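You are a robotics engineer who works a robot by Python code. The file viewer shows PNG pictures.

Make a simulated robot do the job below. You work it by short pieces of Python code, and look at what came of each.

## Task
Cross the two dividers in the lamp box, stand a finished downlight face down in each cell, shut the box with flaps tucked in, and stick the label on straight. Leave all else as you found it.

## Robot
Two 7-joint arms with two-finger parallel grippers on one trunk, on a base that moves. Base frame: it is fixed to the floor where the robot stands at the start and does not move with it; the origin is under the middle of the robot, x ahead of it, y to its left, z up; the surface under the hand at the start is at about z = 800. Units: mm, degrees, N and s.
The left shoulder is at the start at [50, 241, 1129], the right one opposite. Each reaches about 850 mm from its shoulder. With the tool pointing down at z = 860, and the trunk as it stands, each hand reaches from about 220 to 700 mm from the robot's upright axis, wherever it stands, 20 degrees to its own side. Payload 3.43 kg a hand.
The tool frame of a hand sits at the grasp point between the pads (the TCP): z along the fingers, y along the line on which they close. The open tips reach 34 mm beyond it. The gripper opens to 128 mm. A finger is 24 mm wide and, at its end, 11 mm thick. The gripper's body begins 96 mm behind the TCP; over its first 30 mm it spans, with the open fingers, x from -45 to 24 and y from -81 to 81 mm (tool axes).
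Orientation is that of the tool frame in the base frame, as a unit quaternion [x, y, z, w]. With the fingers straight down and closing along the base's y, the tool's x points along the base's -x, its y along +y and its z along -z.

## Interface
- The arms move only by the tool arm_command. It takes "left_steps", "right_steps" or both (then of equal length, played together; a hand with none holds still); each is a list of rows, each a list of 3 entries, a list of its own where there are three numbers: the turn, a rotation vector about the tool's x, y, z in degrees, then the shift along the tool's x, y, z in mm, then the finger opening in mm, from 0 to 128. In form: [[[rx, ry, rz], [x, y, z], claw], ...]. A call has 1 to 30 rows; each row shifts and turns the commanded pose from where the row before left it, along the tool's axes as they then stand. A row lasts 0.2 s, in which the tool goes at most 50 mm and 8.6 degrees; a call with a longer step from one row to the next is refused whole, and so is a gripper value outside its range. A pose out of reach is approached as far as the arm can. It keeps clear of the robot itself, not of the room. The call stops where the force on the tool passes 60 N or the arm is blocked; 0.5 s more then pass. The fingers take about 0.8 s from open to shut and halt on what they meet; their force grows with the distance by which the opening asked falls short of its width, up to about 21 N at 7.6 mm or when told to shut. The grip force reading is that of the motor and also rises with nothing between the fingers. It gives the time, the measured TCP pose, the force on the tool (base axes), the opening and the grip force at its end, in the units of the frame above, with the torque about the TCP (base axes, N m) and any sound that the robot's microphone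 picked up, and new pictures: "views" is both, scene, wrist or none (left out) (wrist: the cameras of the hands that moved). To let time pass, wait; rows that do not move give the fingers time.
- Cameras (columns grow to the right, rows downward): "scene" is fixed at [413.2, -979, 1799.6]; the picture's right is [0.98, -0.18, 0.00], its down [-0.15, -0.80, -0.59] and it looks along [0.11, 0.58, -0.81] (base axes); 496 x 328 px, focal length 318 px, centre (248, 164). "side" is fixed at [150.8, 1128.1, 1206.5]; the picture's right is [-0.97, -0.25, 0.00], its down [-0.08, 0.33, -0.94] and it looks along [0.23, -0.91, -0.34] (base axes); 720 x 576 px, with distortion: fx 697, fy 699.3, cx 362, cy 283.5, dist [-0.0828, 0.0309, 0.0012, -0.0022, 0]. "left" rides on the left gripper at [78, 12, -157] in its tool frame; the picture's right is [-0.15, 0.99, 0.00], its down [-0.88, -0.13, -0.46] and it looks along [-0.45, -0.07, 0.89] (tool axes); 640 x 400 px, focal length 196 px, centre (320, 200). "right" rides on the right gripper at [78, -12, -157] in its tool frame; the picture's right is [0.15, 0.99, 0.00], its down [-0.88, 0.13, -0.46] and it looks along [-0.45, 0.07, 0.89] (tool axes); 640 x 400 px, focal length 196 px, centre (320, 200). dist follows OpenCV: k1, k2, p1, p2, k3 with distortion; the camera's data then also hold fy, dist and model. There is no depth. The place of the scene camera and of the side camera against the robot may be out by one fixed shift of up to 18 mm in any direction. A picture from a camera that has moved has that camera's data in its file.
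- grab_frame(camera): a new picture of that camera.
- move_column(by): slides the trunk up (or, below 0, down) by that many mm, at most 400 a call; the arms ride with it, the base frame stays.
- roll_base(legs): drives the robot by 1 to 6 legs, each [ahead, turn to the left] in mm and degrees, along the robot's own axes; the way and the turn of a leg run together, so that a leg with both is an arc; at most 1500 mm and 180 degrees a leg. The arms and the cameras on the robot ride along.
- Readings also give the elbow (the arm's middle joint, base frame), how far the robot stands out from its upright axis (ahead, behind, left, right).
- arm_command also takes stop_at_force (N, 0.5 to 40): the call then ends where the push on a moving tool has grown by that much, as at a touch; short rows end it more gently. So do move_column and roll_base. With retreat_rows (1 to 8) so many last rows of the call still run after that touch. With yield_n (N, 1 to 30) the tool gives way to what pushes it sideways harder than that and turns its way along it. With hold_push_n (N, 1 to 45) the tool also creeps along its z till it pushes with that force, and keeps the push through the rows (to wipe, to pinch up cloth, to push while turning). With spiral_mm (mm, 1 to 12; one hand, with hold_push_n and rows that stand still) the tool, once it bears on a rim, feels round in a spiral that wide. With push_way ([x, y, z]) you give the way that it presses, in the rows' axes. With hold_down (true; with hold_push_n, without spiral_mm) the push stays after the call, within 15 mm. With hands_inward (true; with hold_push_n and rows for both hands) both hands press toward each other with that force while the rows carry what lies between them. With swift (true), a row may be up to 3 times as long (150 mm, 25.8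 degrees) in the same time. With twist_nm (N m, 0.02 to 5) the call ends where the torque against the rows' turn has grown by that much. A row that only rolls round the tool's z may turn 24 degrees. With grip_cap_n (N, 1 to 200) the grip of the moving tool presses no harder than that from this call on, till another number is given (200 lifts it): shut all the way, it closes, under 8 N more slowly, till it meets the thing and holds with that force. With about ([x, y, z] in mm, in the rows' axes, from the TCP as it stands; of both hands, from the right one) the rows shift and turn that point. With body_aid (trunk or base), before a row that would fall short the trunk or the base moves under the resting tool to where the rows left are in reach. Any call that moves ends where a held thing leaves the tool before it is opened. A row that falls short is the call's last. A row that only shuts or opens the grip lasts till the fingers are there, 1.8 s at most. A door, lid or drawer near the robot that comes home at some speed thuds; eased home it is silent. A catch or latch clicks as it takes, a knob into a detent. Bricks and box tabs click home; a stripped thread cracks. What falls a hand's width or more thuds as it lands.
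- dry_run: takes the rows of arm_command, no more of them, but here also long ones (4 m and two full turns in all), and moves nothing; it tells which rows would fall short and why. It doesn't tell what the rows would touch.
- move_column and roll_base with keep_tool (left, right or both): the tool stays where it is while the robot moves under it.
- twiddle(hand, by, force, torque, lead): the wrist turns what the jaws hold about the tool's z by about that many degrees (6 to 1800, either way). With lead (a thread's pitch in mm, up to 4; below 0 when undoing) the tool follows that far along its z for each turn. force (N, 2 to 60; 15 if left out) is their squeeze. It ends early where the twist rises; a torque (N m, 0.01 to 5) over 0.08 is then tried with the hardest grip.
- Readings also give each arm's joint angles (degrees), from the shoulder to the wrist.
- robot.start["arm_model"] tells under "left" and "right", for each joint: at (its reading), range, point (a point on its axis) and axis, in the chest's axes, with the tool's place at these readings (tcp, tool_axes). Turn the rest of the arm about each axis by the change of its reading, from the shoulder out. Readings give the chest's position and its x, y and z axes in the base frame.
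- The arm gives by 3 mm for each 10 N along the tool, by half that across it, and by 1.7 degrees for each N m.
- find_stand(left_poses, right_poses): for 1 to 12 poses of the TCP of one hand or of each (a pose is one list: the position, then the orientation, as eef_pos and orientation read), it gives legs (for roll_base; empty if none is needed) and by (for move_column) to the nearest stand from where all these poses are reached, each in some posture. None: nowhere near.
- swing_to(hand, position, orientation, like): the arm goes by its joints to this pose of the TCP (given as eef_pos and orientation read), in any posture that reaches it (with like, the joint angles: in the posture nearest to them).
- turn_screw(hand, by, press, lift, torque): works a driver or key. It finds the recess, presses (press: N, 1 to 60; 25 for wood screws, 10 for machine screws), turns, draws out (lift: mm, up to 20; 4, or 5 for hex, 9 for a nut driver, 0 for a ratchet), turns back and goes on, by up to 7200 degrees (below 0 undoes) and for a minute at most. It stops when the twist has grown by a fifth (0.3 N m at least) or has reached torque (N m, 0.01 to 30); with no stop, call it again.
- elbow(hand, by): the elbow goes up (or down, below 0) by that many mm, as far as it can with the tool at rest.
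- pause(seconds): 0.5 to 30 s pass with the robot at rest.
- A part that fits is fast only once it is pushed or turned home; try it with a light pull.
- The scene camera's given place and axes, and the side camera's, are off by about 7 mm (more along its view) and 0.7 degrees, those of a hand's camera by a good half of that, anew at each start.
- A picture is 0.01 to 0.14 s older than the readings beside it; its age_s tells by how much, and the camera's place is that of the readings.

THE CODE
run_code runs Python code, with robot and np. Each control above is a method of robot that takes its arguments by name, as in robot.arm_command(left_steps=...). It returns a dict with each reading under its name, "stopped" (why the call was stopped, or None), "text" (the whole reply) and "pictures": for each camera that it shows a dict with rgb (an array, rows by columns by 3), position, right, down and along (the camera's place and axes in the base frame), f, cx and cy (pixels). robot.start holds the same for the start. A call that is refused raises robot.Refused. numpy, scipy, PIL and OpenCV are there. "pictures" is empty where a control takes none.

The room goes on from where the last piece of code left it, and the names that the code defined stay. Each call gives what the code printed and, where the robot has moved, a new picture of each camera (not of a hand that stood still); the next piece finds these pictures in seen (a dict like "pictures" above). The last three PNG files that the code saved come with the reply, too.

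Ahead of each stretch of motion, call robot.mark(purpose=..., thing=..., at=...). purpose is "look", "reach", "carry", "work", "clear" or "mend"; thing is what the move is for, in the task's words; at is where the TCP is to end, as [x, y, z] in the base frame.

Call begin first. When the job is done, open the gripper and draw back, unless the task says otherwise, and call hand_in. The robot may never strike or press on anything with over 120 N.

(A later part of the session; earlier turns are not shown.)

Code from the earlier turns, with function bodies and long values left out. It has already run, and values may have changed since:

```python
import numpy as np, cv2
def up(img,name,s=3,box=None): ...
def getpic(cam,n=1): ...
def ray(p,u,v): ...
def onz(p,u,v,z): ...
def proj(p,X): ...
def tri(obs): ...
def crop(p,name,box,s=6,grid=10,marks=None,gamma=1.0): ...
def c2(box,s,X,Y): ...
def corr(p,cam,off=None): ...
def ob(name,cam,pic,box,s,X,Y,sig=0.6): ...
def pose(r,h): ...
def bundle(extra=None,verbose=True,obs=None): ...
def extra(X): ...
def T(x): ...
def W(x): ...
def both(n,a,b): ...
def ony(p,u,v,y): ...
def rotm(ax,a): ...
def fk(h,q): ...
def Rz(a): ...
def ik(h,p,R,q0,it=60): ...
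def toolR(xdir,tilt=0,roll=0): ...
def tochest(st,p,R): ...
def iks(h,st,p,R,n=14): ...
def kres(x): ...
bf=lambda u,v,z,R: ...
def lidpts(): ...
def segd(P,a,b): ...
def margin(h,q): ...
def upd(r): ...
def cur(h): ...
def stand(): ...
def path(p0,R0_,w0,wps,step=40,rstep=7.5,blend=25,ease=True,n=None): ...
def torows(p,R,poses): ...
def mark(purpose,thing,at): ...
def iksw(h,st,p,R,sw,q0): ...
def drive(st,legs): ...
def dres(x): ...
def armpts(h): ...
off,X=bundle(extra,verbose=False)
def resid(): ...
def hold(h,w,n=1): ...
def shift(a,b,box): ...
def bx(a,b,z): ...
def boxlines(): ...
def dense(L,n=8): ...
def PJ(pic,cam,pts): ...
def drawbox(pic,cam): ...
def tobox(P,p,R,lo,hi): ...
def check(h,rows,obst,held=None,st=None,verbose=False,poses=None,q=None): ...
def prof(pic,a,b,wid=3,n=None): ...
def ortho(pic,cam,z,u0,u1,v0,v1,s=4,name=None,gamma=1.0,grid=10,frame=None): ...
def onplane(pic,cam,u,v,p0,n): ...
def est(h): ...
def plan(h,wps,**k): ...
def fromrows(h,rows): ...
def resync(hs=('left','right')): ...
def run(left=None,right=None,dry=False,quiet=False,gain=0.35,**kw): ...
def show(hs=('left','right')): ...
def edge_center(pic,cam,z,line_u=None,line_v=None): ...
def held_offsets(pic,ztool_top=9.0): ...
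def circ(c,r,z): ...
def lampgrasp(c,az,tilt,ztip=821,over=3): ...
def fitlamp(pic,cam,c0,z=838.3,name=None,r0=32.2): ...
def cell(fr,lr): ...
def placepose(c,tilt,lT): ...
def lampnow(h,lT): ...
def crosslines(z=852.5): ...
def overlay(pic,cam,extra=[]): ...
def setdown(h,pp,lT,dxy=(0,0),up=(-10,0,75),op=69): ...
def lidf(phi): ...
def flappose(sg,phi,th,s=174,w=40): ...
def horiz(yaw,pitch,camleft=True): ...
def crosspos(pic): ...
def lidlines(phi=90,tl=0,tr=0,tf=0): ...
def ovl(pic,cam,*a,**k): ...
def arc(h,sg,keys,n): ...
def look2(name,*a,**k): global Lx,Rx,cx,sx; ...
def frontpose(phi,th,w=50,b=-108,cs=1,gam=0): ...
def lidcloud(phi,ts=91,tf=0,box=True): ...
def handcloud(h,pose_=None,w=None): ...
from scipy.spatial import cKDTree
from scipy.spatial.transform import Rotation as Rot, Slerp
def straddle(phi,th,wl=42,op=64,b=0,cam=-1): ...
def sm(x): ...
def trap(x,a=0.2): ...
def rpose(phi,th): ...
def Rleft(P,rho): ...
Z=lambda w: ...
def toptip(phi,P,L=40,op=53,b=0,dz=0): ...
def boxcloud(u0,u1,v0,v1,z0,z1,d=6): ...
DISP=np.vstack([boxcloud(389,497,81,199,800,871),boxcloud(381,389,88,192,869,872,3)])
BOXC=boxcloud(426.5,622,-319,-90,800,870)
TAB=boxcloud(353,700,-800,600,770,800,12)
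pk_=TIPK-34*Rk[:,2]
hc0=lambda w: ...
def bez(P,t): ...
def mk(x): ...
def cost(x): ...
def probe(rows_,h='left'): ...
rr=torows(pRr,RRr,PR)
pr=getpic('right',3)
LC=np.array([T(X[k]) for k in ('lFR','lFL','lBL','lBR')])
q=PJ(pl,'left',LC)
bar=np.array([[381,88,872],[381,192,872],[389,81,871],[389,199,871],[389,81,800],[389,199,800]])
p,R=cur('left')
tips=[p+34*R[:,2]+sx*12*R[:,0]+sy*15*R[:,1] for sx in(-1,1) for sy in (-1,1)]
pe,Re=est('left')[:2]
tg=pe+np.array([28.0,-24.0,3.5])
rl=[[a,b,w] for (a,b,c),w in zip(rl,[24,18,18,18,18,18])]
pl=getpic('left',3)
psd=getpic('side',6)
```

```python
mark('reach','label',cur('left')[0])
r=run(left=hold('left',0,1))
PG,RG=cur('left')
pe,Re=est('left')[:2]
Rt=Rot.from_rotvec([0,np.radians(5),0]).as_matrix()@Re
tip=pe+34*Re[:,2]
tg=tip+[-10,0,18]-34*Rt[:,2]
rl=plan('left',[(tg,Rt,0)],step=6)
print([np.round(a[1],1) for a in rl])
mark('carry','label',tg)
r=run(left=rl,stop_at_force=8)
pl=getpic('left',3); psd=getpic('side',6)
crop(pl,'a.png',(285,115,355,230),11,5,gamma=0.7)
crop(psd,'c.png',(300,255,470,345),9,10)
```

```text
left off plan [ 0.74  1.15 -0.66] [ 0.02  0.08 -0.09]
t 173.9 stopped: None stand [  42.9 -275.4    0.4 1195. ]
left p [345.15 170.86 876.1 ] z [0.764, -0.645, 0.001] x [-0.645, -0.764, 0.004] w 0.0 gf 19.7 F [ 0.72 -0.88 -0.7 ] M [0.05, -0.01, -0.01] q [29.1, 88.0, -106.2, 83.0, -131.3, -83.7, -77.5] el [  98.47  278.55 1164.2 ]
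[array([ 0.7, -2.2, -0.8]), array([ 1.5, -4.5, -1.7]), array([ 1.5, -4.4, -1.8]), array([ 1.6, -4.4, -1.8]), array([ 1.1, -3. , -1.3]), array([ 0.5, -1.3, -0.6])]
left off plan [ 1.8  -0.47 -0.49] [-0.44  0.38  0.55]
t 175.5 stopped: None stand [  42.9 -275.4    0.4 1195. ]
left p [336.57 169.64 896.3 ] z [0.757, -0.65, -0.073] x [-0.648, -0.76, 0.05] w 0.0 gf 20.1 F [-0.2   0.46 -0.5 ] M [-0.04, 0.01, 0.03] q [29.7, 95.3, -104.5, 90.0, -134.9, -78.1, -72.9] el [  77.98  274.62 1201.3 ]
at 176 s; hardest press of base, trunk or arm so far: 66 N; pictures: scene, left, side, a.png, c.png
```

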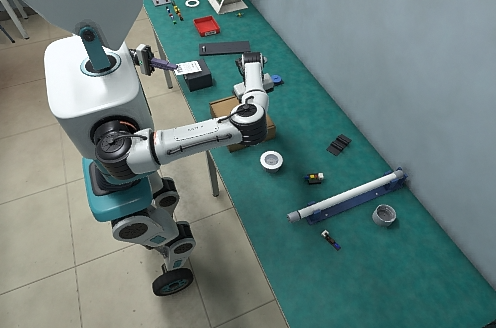

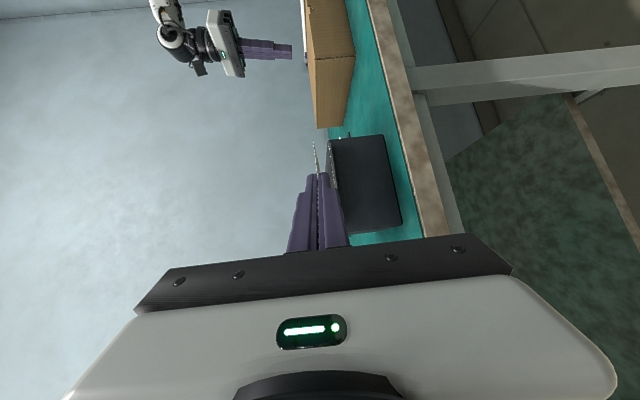

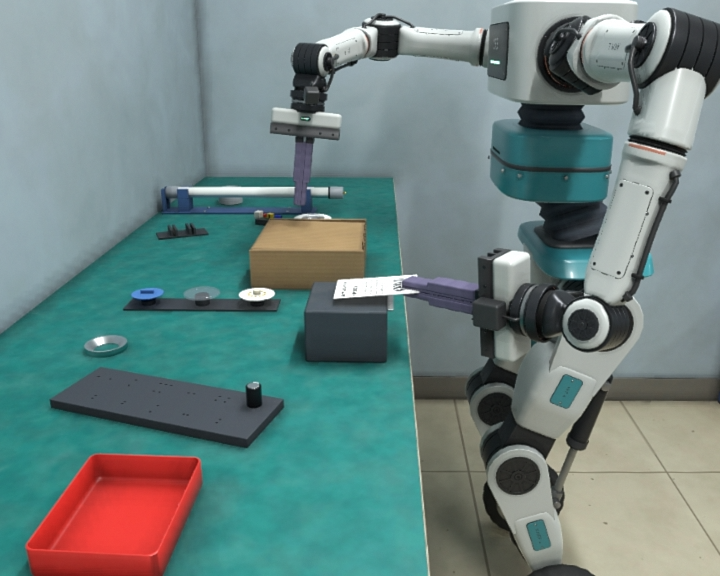

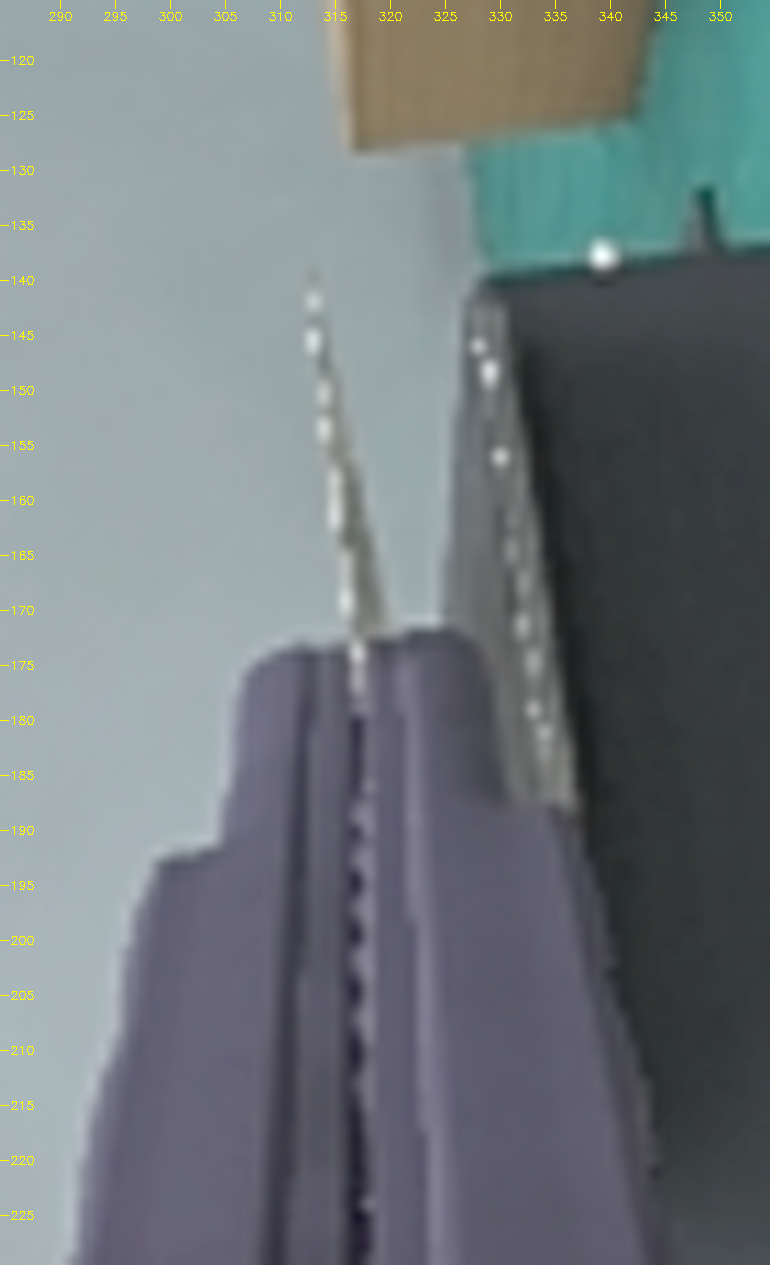

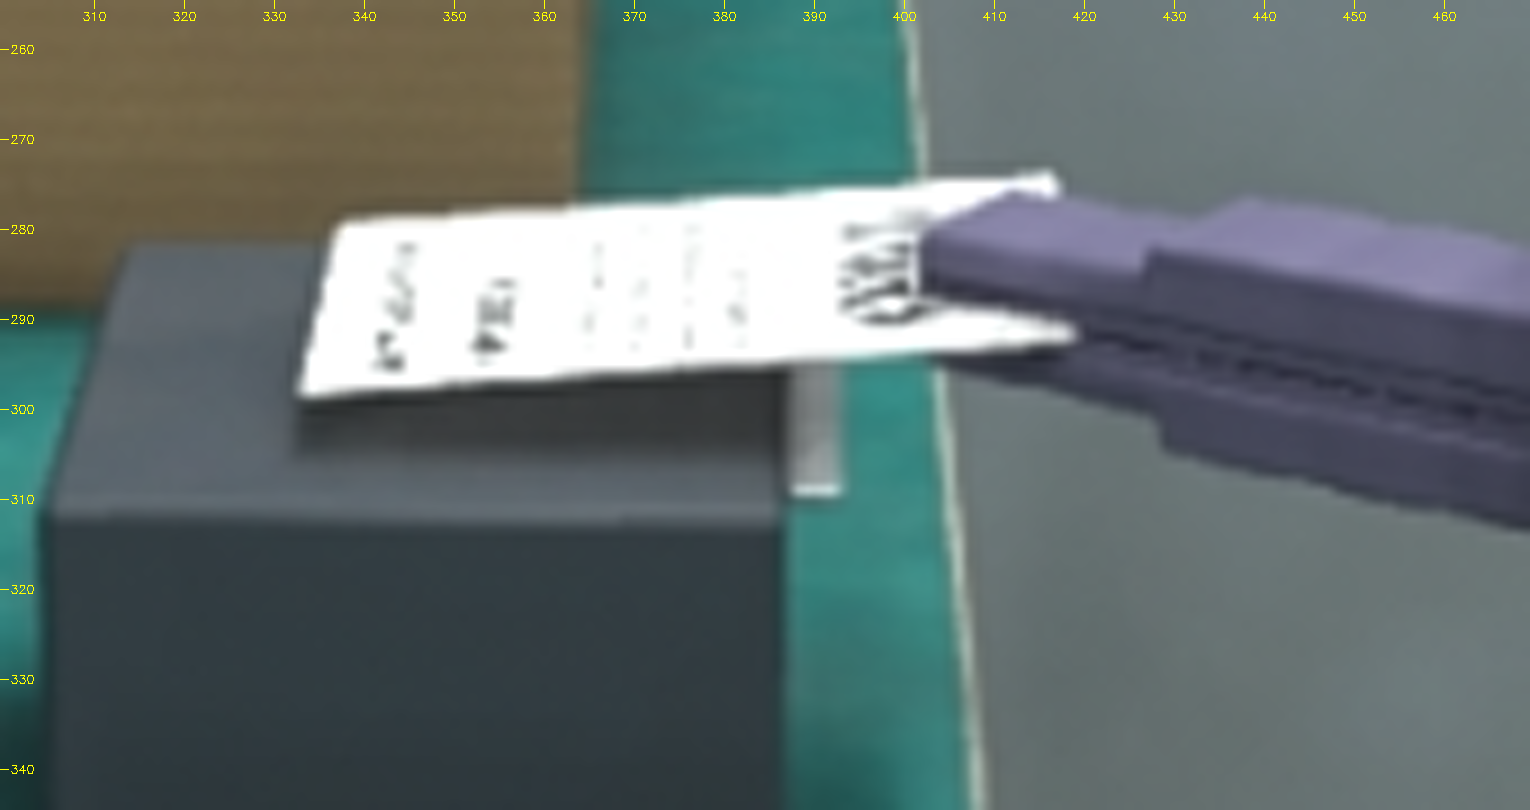

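```python
BIAS=np.array([-3,0,-2.8])
LH=(LC-(PG+BIAS))@RG; LH[:,1]=0; print(LH)
p,R=cur('left'); LW=p+BIAS+LH@R.T
print(PJ(psd,'side',LW))
def lidz(u): return 871.0-(621.3-u)*0.0225
def labelpose(tilt,h,c=(525.5,-205.5),yaw=-0.45):
    # label far edge at height h over the lid; centre c when it has fallen flat
    e=(LH[2]+LH[3]-LH[0]-LH[1]); e/=np.linalg.norm(e); n=np.array([0,-1.,0]); Rl=np.c_[e,np.cross(n,e),n]
    Rw_=Rot.from_euler('ZY',[yaw,tilt],degrees=True).as_matrix()
    R=Rw_@Rl.T
    far=np.array([c[0]+57*np.cos(np.radians(yaw)),c[1]+57*np.sin(np.radians(yaw)),lidz(c[0]+57)+h])
    return far-R@((LH[2]+LH[3])/2),R
pf,Rf=labelpose(13,0); ph,Rh=labelpose(13,10)
print(pf,Rf)
OB3=np.vstack([DISP,BOXC,TAB]); kt3=cKDTree(OB3)
hc=handcloud('left',(pf,Rf),0); d,i=kt3.query(hc); loc=(hc-pf)@Rf
for nm,m in (('tips',loc[:,2]>-5),('fingers',(loc[:,2]<=-5)&(loc[:,2]>-95)),('body',loc[:,2]<=-95)): 
    j=np.argmin(np.where(m,d,1e9)); print(nm,d[j].round(1),hc[j],OB3[i[j]])
pe,Re=est('left')[:2]
N=14; slc=Slerp([0,1],Rot.from_matrix([Re,Rh]))
P=[pe,pe+[4,-50,32],ph+[-60,90,40],ph]
PL=[(bez(P,float(trap(i/N,0.25))),slc(float(sm(i/N))).as_matrix(),0) for i in range(1,N+1)]
rl=torows(pe,Re,PL)
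lab=np.array([LH[0]*(1-a)*(1-b)+LH[1]*a*(1-b)+LH[2]*a*b+LH[3]*(1-a)*b for a in np.linspace(0,1,9) for b in np.linspace(0,1,12)])
rc=cKDTree(handcloud('right'))
for (p,R,w),rw in zip(PL,rl): print(p.round(0),'step %.0f'%np.linalg.norm(rw[1]),'hand %.0f'%kt3.query(handcloud('left',(p,R),0))[0].min(),'label %.0f'%kt3.query(p+lab@R.T)[0].min(),'right %.0f'%rc.query(p+lab@R.T)[0].min())
run(left=rl,dry=True)
check('left',rl,OB3,verbose=True)
```

```text
[[ 42.7    0.    54.  ]
 [-15.61   0.     5.75]
 [-88.71   0.    93.68]
 [-29.64   0.   142.5 ]]
[[416.43 274.07]
 [418.36 291.59]
 [332.7  297.32]
 [336.98 279.28]]
[ 457.27 -175.51  899.09] [[-0.63 -0.22  0.75]
 [-0.77  0.   -0.64]
 [ 0.14 -0.97 -0.17]]
tips 5.3 [ 486.35 -188.11  874.91] [ 487.59 -186.42  870.  ]
fingers 13.0 [ 453.99 -160.29  882.43] [ 450.94 -162.32  870.  ]
body 25.6 [409.36 -77.8  884.67] [426.5 -90.  870. ]
[336. 168. 898.] step 2 hand 15 label 15 right 353
[337. 160. 902.] step 8 hand 16 label 19 right 345
[339. 145. 908.] step 17 hand 18 label 23 right 329
[345. 119. 915.] step 28 hand 23 label 29 right 305
[353.  87. 922.] step 34 hand 31 label 34 right 276
[363.  51. 927.] step 38 hand 47 label 44 right 244
[375.  12. 930.] step 41 hand 66 label 52 right 204
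[389. -27. 931.] step 42 hand 57 label 39 right 163
[404. -67. 930.] step 42 hand 39 label 36 right 122
[ 420. -104.  927.] step 41 hand 34 label 32 right 85
[ 435. -138.  921.] step 37 hand 28 label 24 right 52
[ 448. -160.  915.] step 26 hand 21 label 17 right 33
[ 455. -172.  911.] step 15 hand 17 label 12 right 25
[ 457. -176.  909.] step 5 hand 15 label 10 right 24
dry 14 every row is in reach
0 [336. 168. 898.] [  30.   96. -105.   91. -135.  -78.  -73.] [  79.  276. 1202.]
1 [337. 160. 902.] [  30.   97. -104.   93. -135.  -76.  -73.] [  77.  276. 1207.]
2 [339. 145. 908.] [  30.   98. -103.   98. -135.  -73.  -74.] [  73.  276. 1214.]
3 [345. 119. 915.] [  31.  100. -102.  104. -134.  -68.  -76.] [  69.  275. 1221.]
4 [353.  87. 922.] [  32.  100. -101.  111. -133.  -61.  -79.] [  67.  274. 1224.]
5 [363.  51. 927.] [  33.  100. -100.  117. -129.  -55.  -84.] [  68.  275. 1220.]
6 [375.  12. 930.] [  35.   97.  -99.  123. -124.  -47.  -90.] [  75.  276. 1210.]
7 [389. -27. 931.] [  36.   93.  -99.  127. -115.  -41.  -99.] [  88.  277. 1191.]
8 [404. -67. 930.] [  38.   87.  -98.  130. -103.  -36. -111.] [ 109.  275. 1166.]
9 [ 420. -104.  927.] [  39.   80.  -96.  131.  -88.  -34. -125.] [ 134.  268. 1136.]
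10 [ 435. -138.  921.] [  40.   72.  -95.  130.  -76.  -33. -137.] [ 160.  256. 1107.]
11 [ 448. -160.  915.] [  41.   67.  -94.  128.  -68.  -34. -143.] [ 178.  245. 1089.]
12 [ 455. -172.  911.] [  41.   64.  -94.  127.  -65.  -34. -146.] [ 189.  237. 1079.]
13 [ 457. -176.  909.] [  42.   63.  -94.  127.  -64.  -34. -147.] [ 193.  234. 1076.]
{'upper': (229, 13), 'elbow': (211, 13), 'fore': (118, 13), 'wrist': (66, 13), 'body': (37, 13), 'back': (32, 13), 'cam': (87, 13), 'fing': (15, 0), 'ikerr': (0, 13), 'jm': (13, 9)}
at 176 s; hardest press of base, trunk or arm so far: 66 N; pictures: scene, side
```

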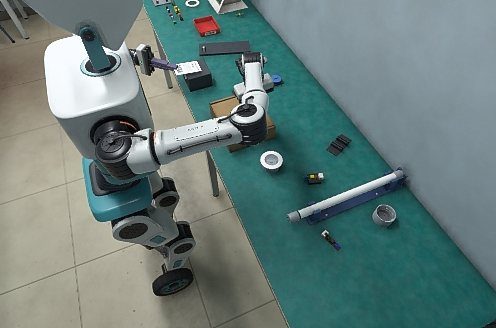

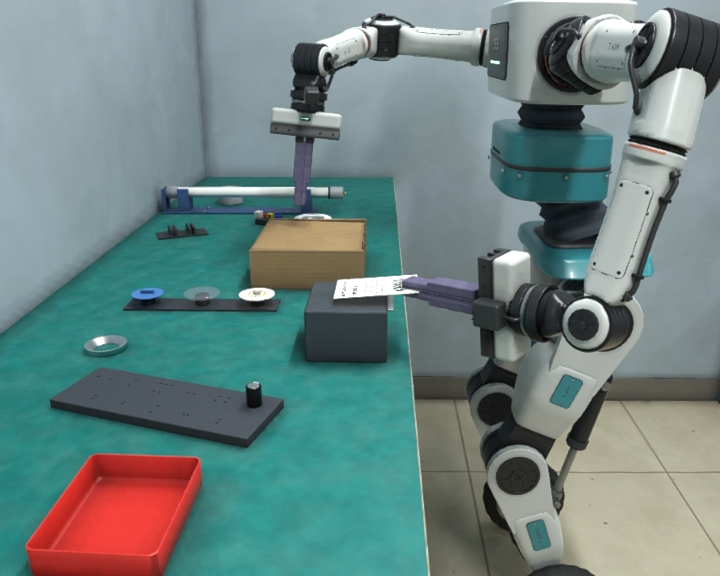

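```python
mark('carry','label',pf)
r=run(left=rl)
pl=getpic('left',3); pr=getpic('right',4); psd=getpic('side',6)
p,R=cur('left'); LW=p+LH@R.T; print(LW)
crop(pr,'a.png',(195,0,415,215),6,10,gamma=1.0,marks=[tuple(a) for a in PJ(pr,'right',LW)])
crop(psd,'b.png',(240,185,400,275),9,10,marks=[tuple(a) for a in PJ(psd,'side',LW)])
crop(pl,'c.png',(280,100,400,240),9,10,gamma=0.8,marks=[tuple(a) for a in PJ(pl,'left',LW)])
```

```text
left off plan [0.03 0.19 0.01] [0.12 0.05 0.34]
t 178.8 stopped: None stand [  42.8 -274.6    0.4 1191.7]
left p [ 457.3  -175.32  909.1 ] z [0.747, -0.643, -0.171] x [-0.628, -0.766, 0.137] w 0.0 gf 20.1 F [ 0.08  0.8  -0.7 ] M [0.0, 0.0, 0.0] q [44.3, 63.4, -97.0, 127.2, -63.6, -35.1, -146.7] el [ 198.21  237.44 1079.9 ]
[[ 470.82 -242.73  905.72]
 [ 471.4  -167.05  905.97]
 [ 582.95 -167.56  880.85]
 [ 582.32 -244.19  880.61]]
at 179 s; hardest press of base, trunk or arm so far: 66 N; pictures: scene, left, side, a.png, b.png, c.png
```

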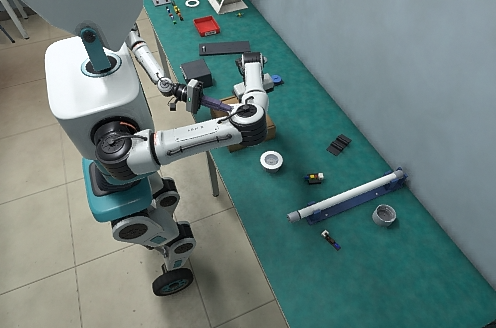

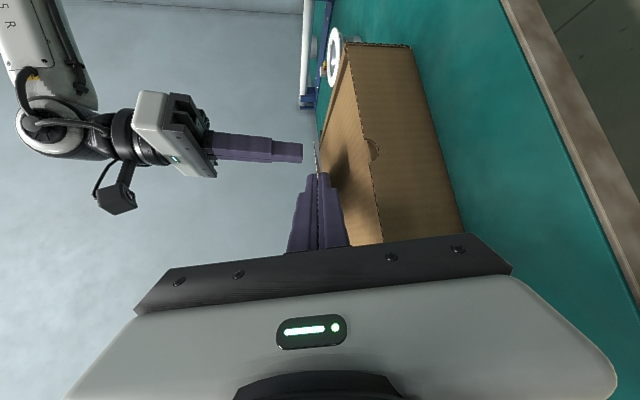

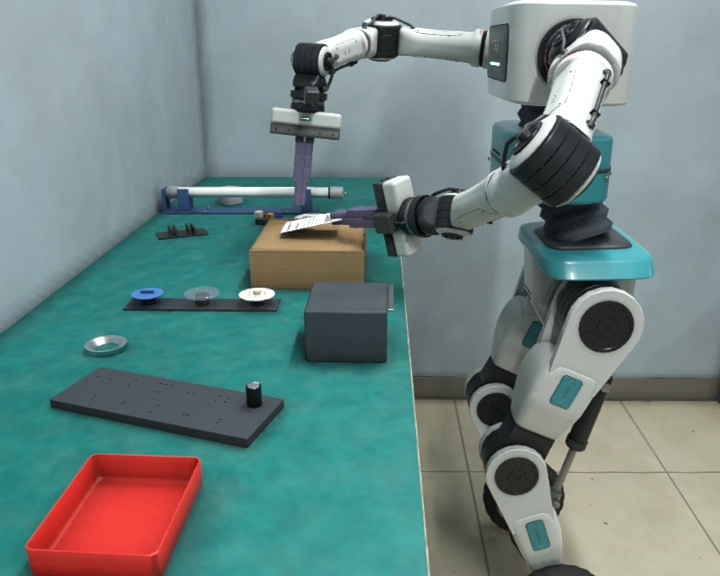

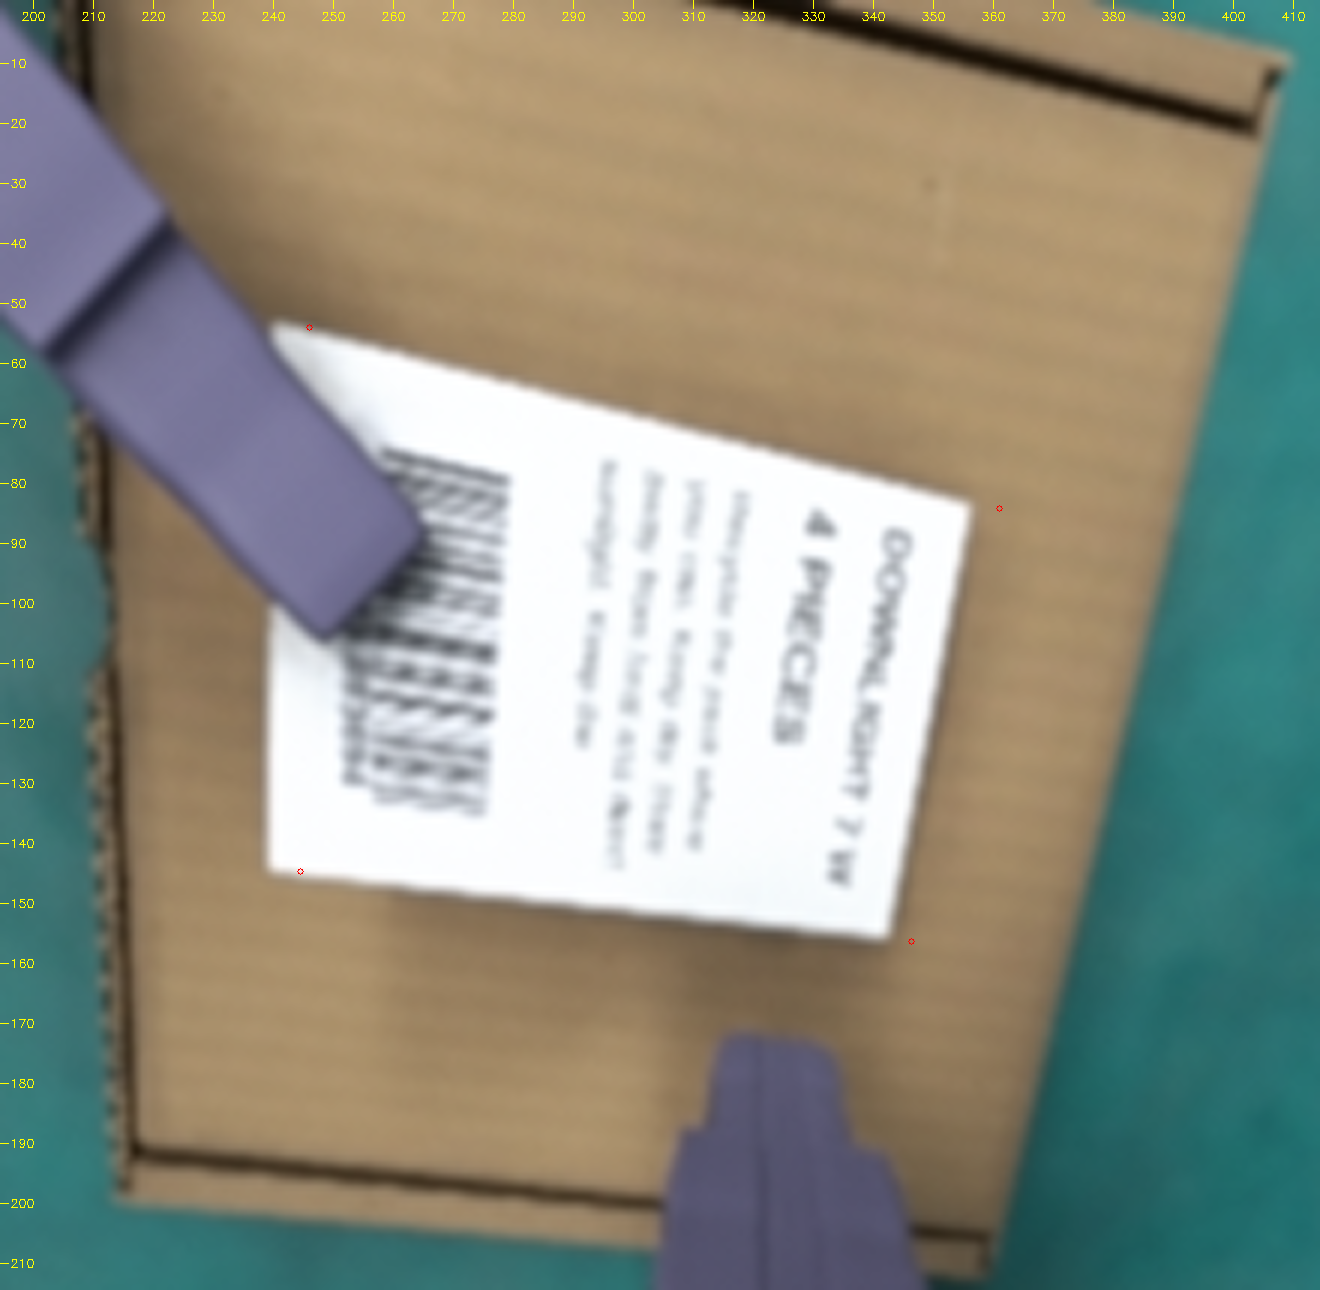

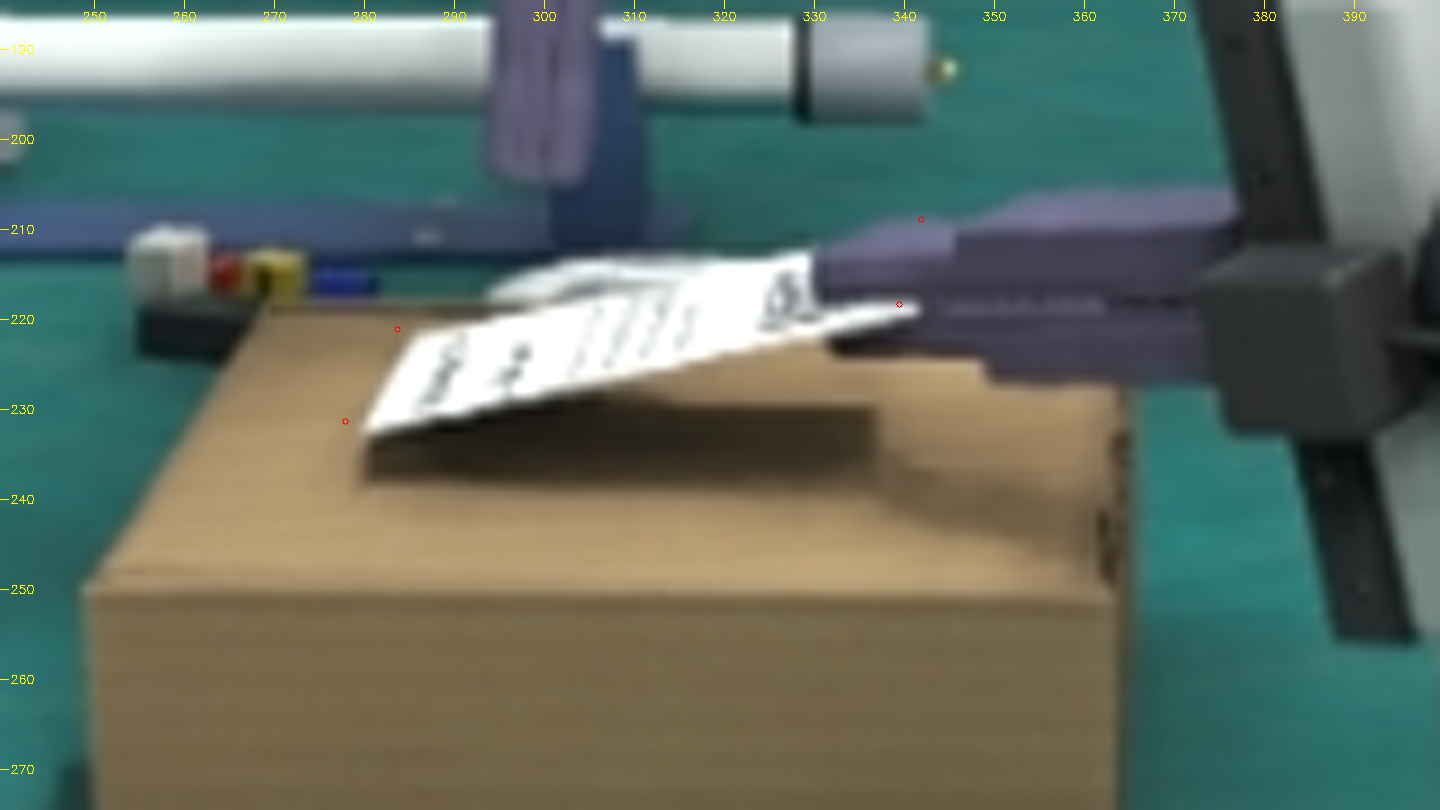

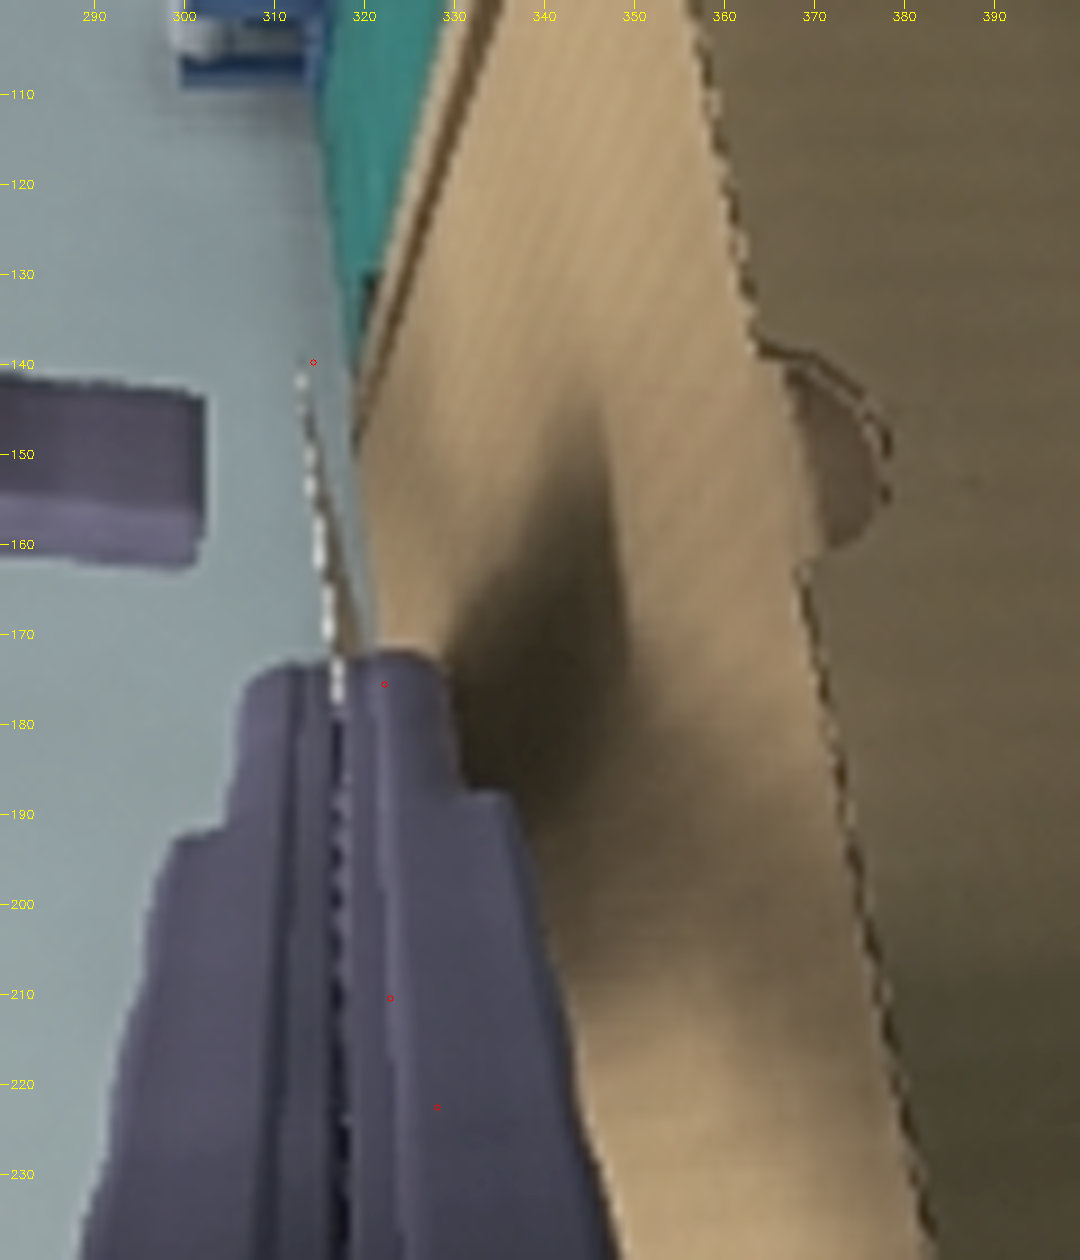

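```python
import cv2
def edgefit(pic,a,b,half=3.0,n=40,t0=0.12,t1=0.88,mode='grad',ch=2):
    im=pic['rgb'].astype(np.float32)[...,ch]; a=np.array(a,float); b=np.array(b,float); d=(b-a)/np.linalg.norm(b-a); nn=np.array([-d[1],d[0]])
    s=np.arange(-half,half+0.01,0.25); out=[]
    for t in np.linspace(t0,t1,n):
        c=a+(b-a)*t; P=(c+s[:,None]*nn).astype(np.float32)
        v=cv2.remap(im,P[:,0][None],P[:,1][None],cv2.INTER_LINEAR)[0]
        if mode=='grad': g=np.abs(np.gradient(v))**2
        else: g=np.maximum(0,(v.max()+v.min())/2-v)
        out.append(c+nn*(g*s).sum()/g.sum())
    return np.array(out)
def line3(pic,cam,pts,p0,n):
    P=np.array([onplane(pic,cam,x,y,p0,n) for x,y in pts]); c=P.mean(0); d=np.linalg.svd(P-c)[2][0]
    res=np.linalg.norm((P-c)-np.outer((P-c)@d,d),axis=1).std()
    ang=(np.degrees(np.arctan2(d[1],d[0]))+45)%90-45
    return c.round(1),round(ang,2),round(res,2)
nl=-R[:,1]; p0=LW.mean(0)+[0,0,-1.5]
NL,FL_,FR_,NR=(240,53),(356.3,83.5),(342.7,156),(239,144.5)
print('label left',line3(pr,'right',edgefit(pr,NL,FL_),p0,nl))
print('label far',line3(pr,'right',edgefit(pr,FL_,FR_),p0,nl))
print('label right',line3(pr,'right',edgefit(pr,FR_,NR),p0,nl))
print('label near',line3(pr,'right',edgefit(pr,NR,(239.5,108)),p0,nl))
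up=np.array([0,0,1.]); pz=np.array([0,0,869.3])
print('box back',line3(pr,'right',edgefit(pr,(407,20),(361,205),ch=0),pz,up))
print('box right',line3(pr,'right',edgefit(pr,(215,200),(300,207.5),ch=0),pz,up))
print('right gap',line3(pr,'right',edgefit(pr,(217,191.5),(303,200),ch=0,mode='dark'),pz,up))
print('left gap',line3(pr,'right',edgefit(pr,(325,2),(403,20.5),ch=0,mode='dark'),pz,up))
print('front gap',line3(pr,'right',edgefit(pr,(213,115),(217,190),ch=0,mode='dark',half=2.5),pz,up))
for (a,b) in (((280.2,232.6),FL_),((286,222.3),FR_),((341.5,219),NL)):
    print(T(tri([(corr(psd,'side'),*a),(corr(pr,'right'),*b)])[0]) if False else '')
```

```text
label left (array([ 517.2, -167.2,  894.1]), np.float64(-0.24), np.float64(0.03))
label far (array([ 577.8, -204. ,  880.3]), np.float64(-0.45), np.float64(0.04))
label right (array([ 517.3, -244. ,  893.8]), np.float64(-0.36), np.float64(0.05))
label near (array([ 465.6, -226.3,  905.5]), np.float64(-0.46), np.float64(0.02))
box back (array([ 620.3, -192.3,  869.3]), np.float64(-0.21), np.float64(0.04))
box right (array([ 479.6, -321.3,  869.3]), np.float64(0.1), np.float64(0.06))
right gap (array([ 482.4, -310. ,  869.3]), np.float64(-0.27), np.float64(0.04))
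left gap (array([ 575.2, -102.6,  869.3]), np.float64(0.29), np.float64(0.01))
front gap (array([ 429.2, -261.8,  869.3]), np.float64(-0.63), np.float64(0.12))
at 179 s; hardest press of base, trunk or arm so far: 66 N; pictures: none, as the robot has not moved
```

```python
pe,Re=est('left')[:2]
farH=(LH[2]+LH[3])/2
Rn=Rot.from_euler('z',0.2,degrees=True).as_matrix()@Re
far=pe+Re@farH+[4.0,-0.7,-9.0]
pn=far-Rn@farH
pR_,RR_=est('right')[:2]
Rv=np.c_[[0,1.,0],[1.,0,0],[0,0,-1.]]
ppin=np.array([577.5,-206,870+3.8+5+34])
N=6; sr=Slerp([0,1],Rot.from_matrix([RR_,Rv])); sl_=Slerp([0,1],Rot.from_matrix([Re,Rn]))
PL=[];PR=[]
for i in range(1,N+1):
    a=float(sm(min(1,i/4.5))); PL.append((pe+(pn-pe)*a,sl_(a).as_matrix(),0))
    b=float(trap(i/N,0.3)); PR.append((bez([pR_,ppin+[-3,-8,24],ppin],b),sr(b).as_matrix(),0))
rl=torows(pe,Re,PL); rr=torows(pR_,RR_,PR)
run(left=rl,right=rr,dry=True)
print(cKDTree(handcloud('left',PL[-1][:2],0)).query(handcloud('right',PR[-1][:2],0))[0].min())
mark('carry','label',pn)
r=run(left=rl,right=rr)
pr=getpic('right',3); psd=getpic('side',6); pl=getpic('left',3)
crop(pr,'a.png',(170,20,420,240),5,10)
crop(psd,'b.png',(240,185,400,275),9,10)
```

```text
dry 6 every row is in reach
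62.91319775291452
left off plan [ 1.88 -0.05 -0.19] [0.19 0.25 0.17]
right off plan [-1.42  0.6   0.2 ] [ 0.07  0.09 -0.01]
t 180.2 stopped: None stand [  42.8 -274.7    0.4 1191.7]
left p [ 463.05 -176.63  899.9 ] z [0.747, -0.643, -0.169] x [-0.628, -0.766, 0.139] w 0.0 gf 20.3 F [-0.37  0.19  0.1 ] M [0.03, 0.0, 0.0] q [43.6, 62.1, -96.8, 125.0, -65.4, -35.0, -145.1] el [ 199.9   231.82 1071.9 ]
right p [ 576.09 -205.4   913.  ] z [-0.001, 0.002, -1.0] x [-0.0, 1.0, 0.002] w 0.3 gf 0.4 F [-0.19  0.97 -0.2 ] M [-0.06, -0.02, 0.0] q [90.1, -9.6, -100.9, 47.2, -82.3, 82.1, -33.5] el [ 396.16 -442.72 1189.6 ]
at 180 s; hardest press of base, trunk or arm so far: 66 N; pictures: scene, right, left, side, a.png, b.png
```

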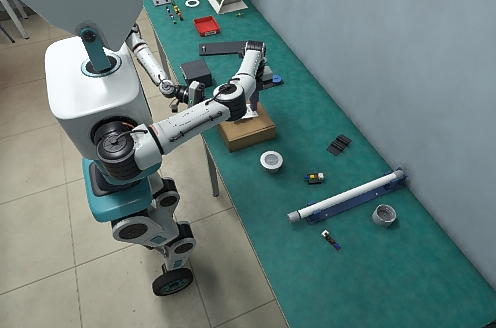

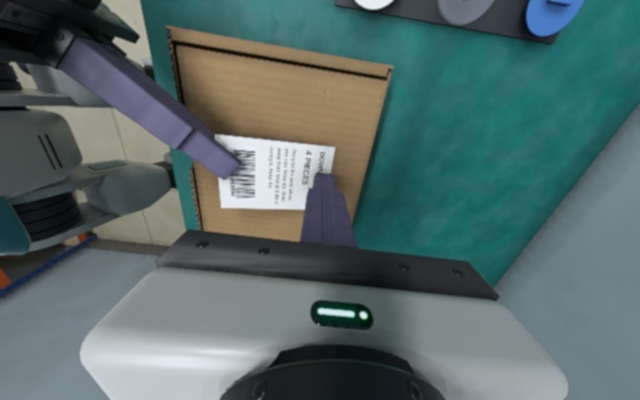

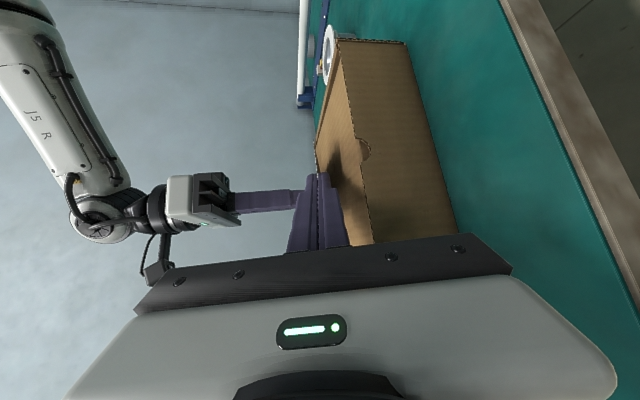

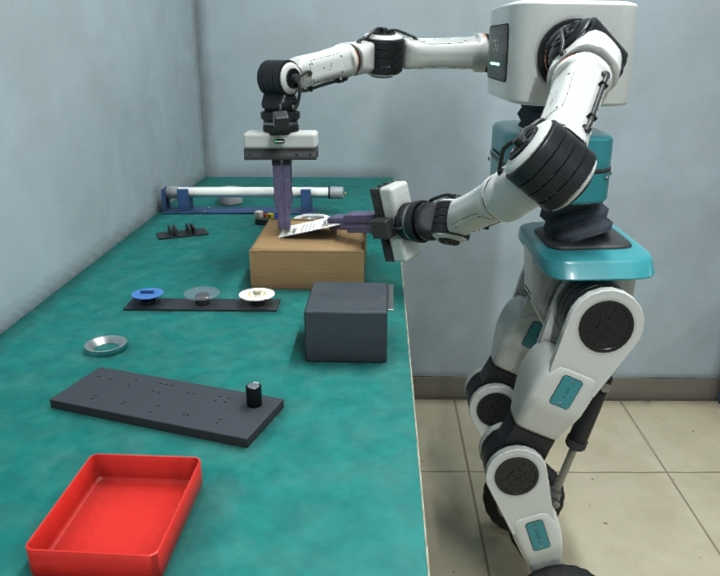

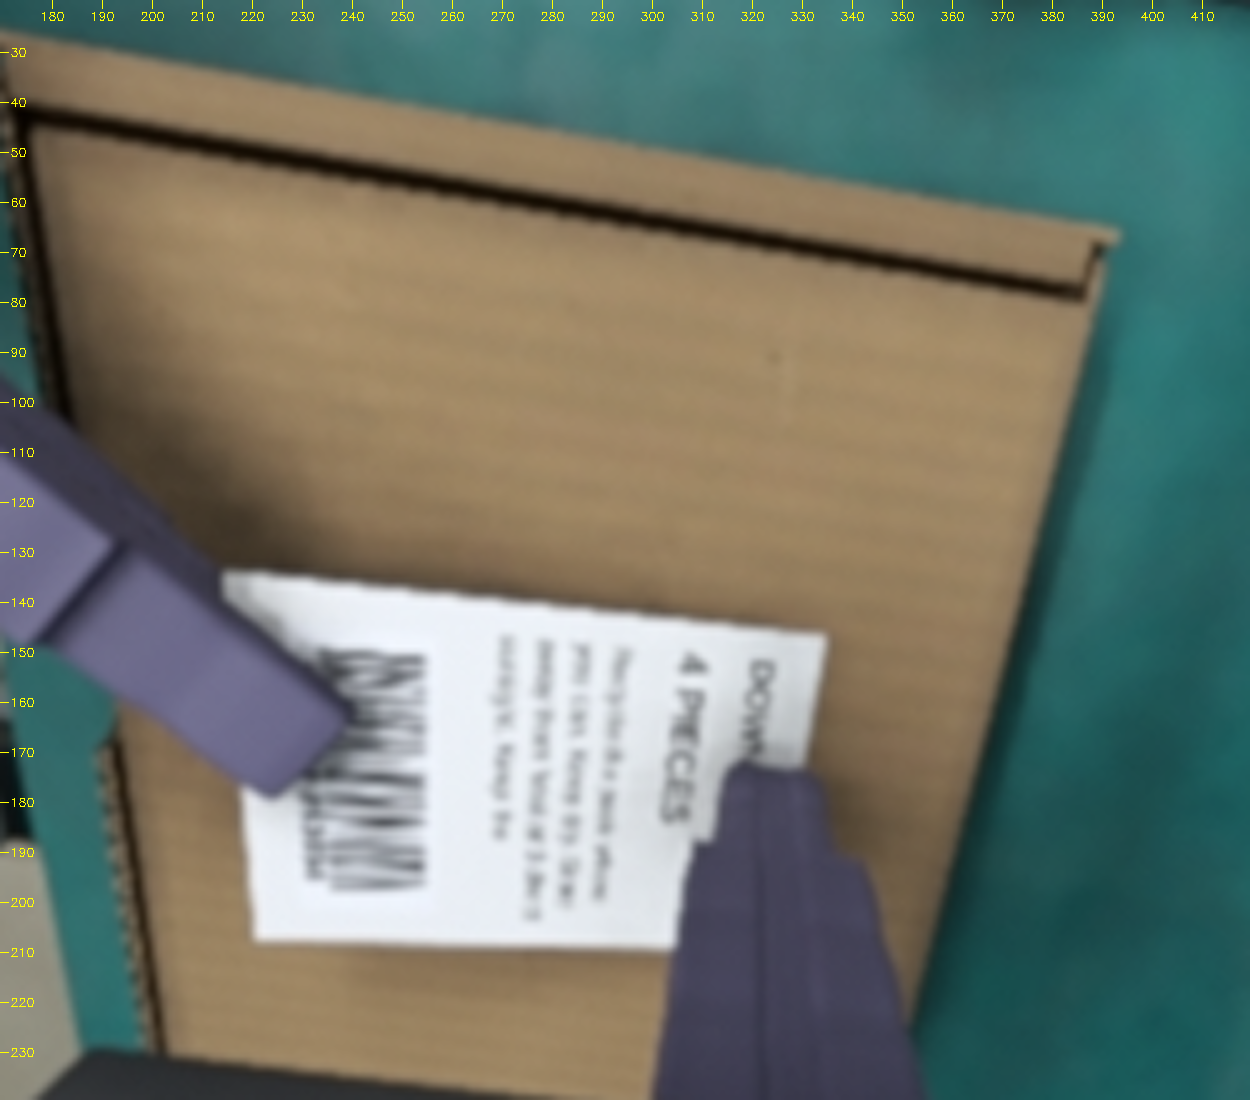

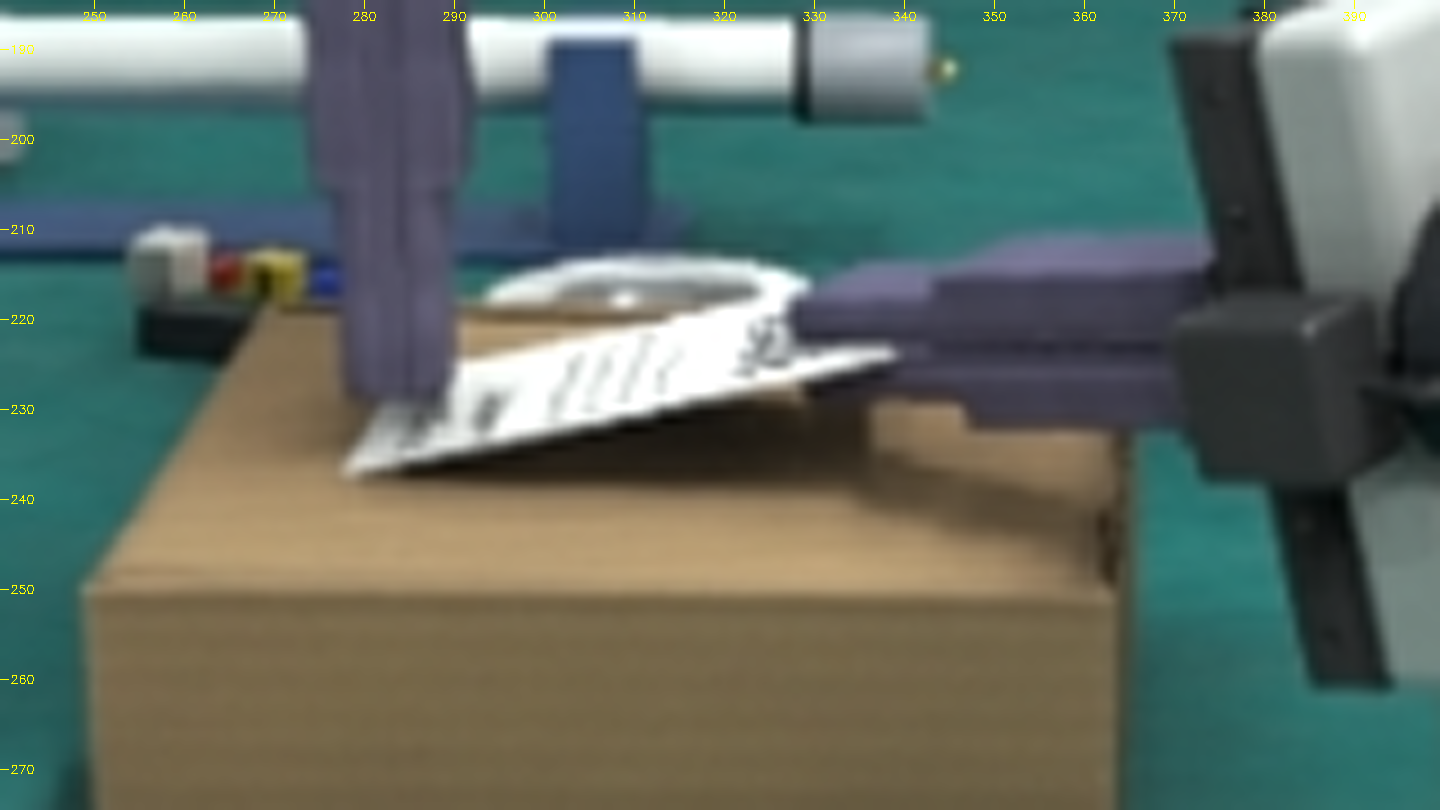

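```python
mark('work','label',cur('right')[0]+[0,0,-5])
r=run(right=hold('right',0,3),hold_push_n=3,hold_down=True)
print([l for l in r['text'].split('\n') if not l.startswith(('left_','right_'))])
pr=getpic('right',3); psd=getpic('side',6)
crop(pr,'a.png',(170,20,420,240),5,10)
crop(psd,'b.png',(240,185,400,275),9,10)
print(r['left_force'],r['right_force'])
```

```text
right off plan [-1.47  0.21 -2.77] [-0.02 -0.03 -0.01]
t 181.2 stopped: None stand [  42.8 -274.6    0.4 1191.7]
right p [ 575.53 -205.58  910.1 ] z [0.0, 0.0, -1.0] x [-0.0, 1.0, 0.0] w 0.3 gf 0.5 F [ 0.29 -0.07  0.8 ] M [0.0, 0.01, 0.0] q [89.8, -9.4, -101.0, 47.4, -82.6, 81.7, -33.3] el [ 395.42 -439.67 1186.  ]
['t: 181.2', "right joints allow a turn about the tool's z of: [210.0, -130.0]", 'trunk travel left (down, up): [-363.0, 39.0]', 'robot x, y, heading: [103.0, -260.6, 13.3]', 'stands out: [599.0, 280.0, 568.0, 299.0]', 'chest position: [103.0, -258.1, 1191.7]', 'chest axes: [[0.9734, 0.2292, 0.0], [-0.2292, 0.9734, 0.0], [0.0, 0.0, 1.0]]', 'hardest press of base, trunk or arm so far: 66 N', 'stops so far: 1']
[0.1, -0.1, -0.7] [0.3, 0.0, 0.8]
at 181 s; hardest press of base, trunk or arm so far: 66 N; pictures: scene, right, side, a.png, b.png
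```

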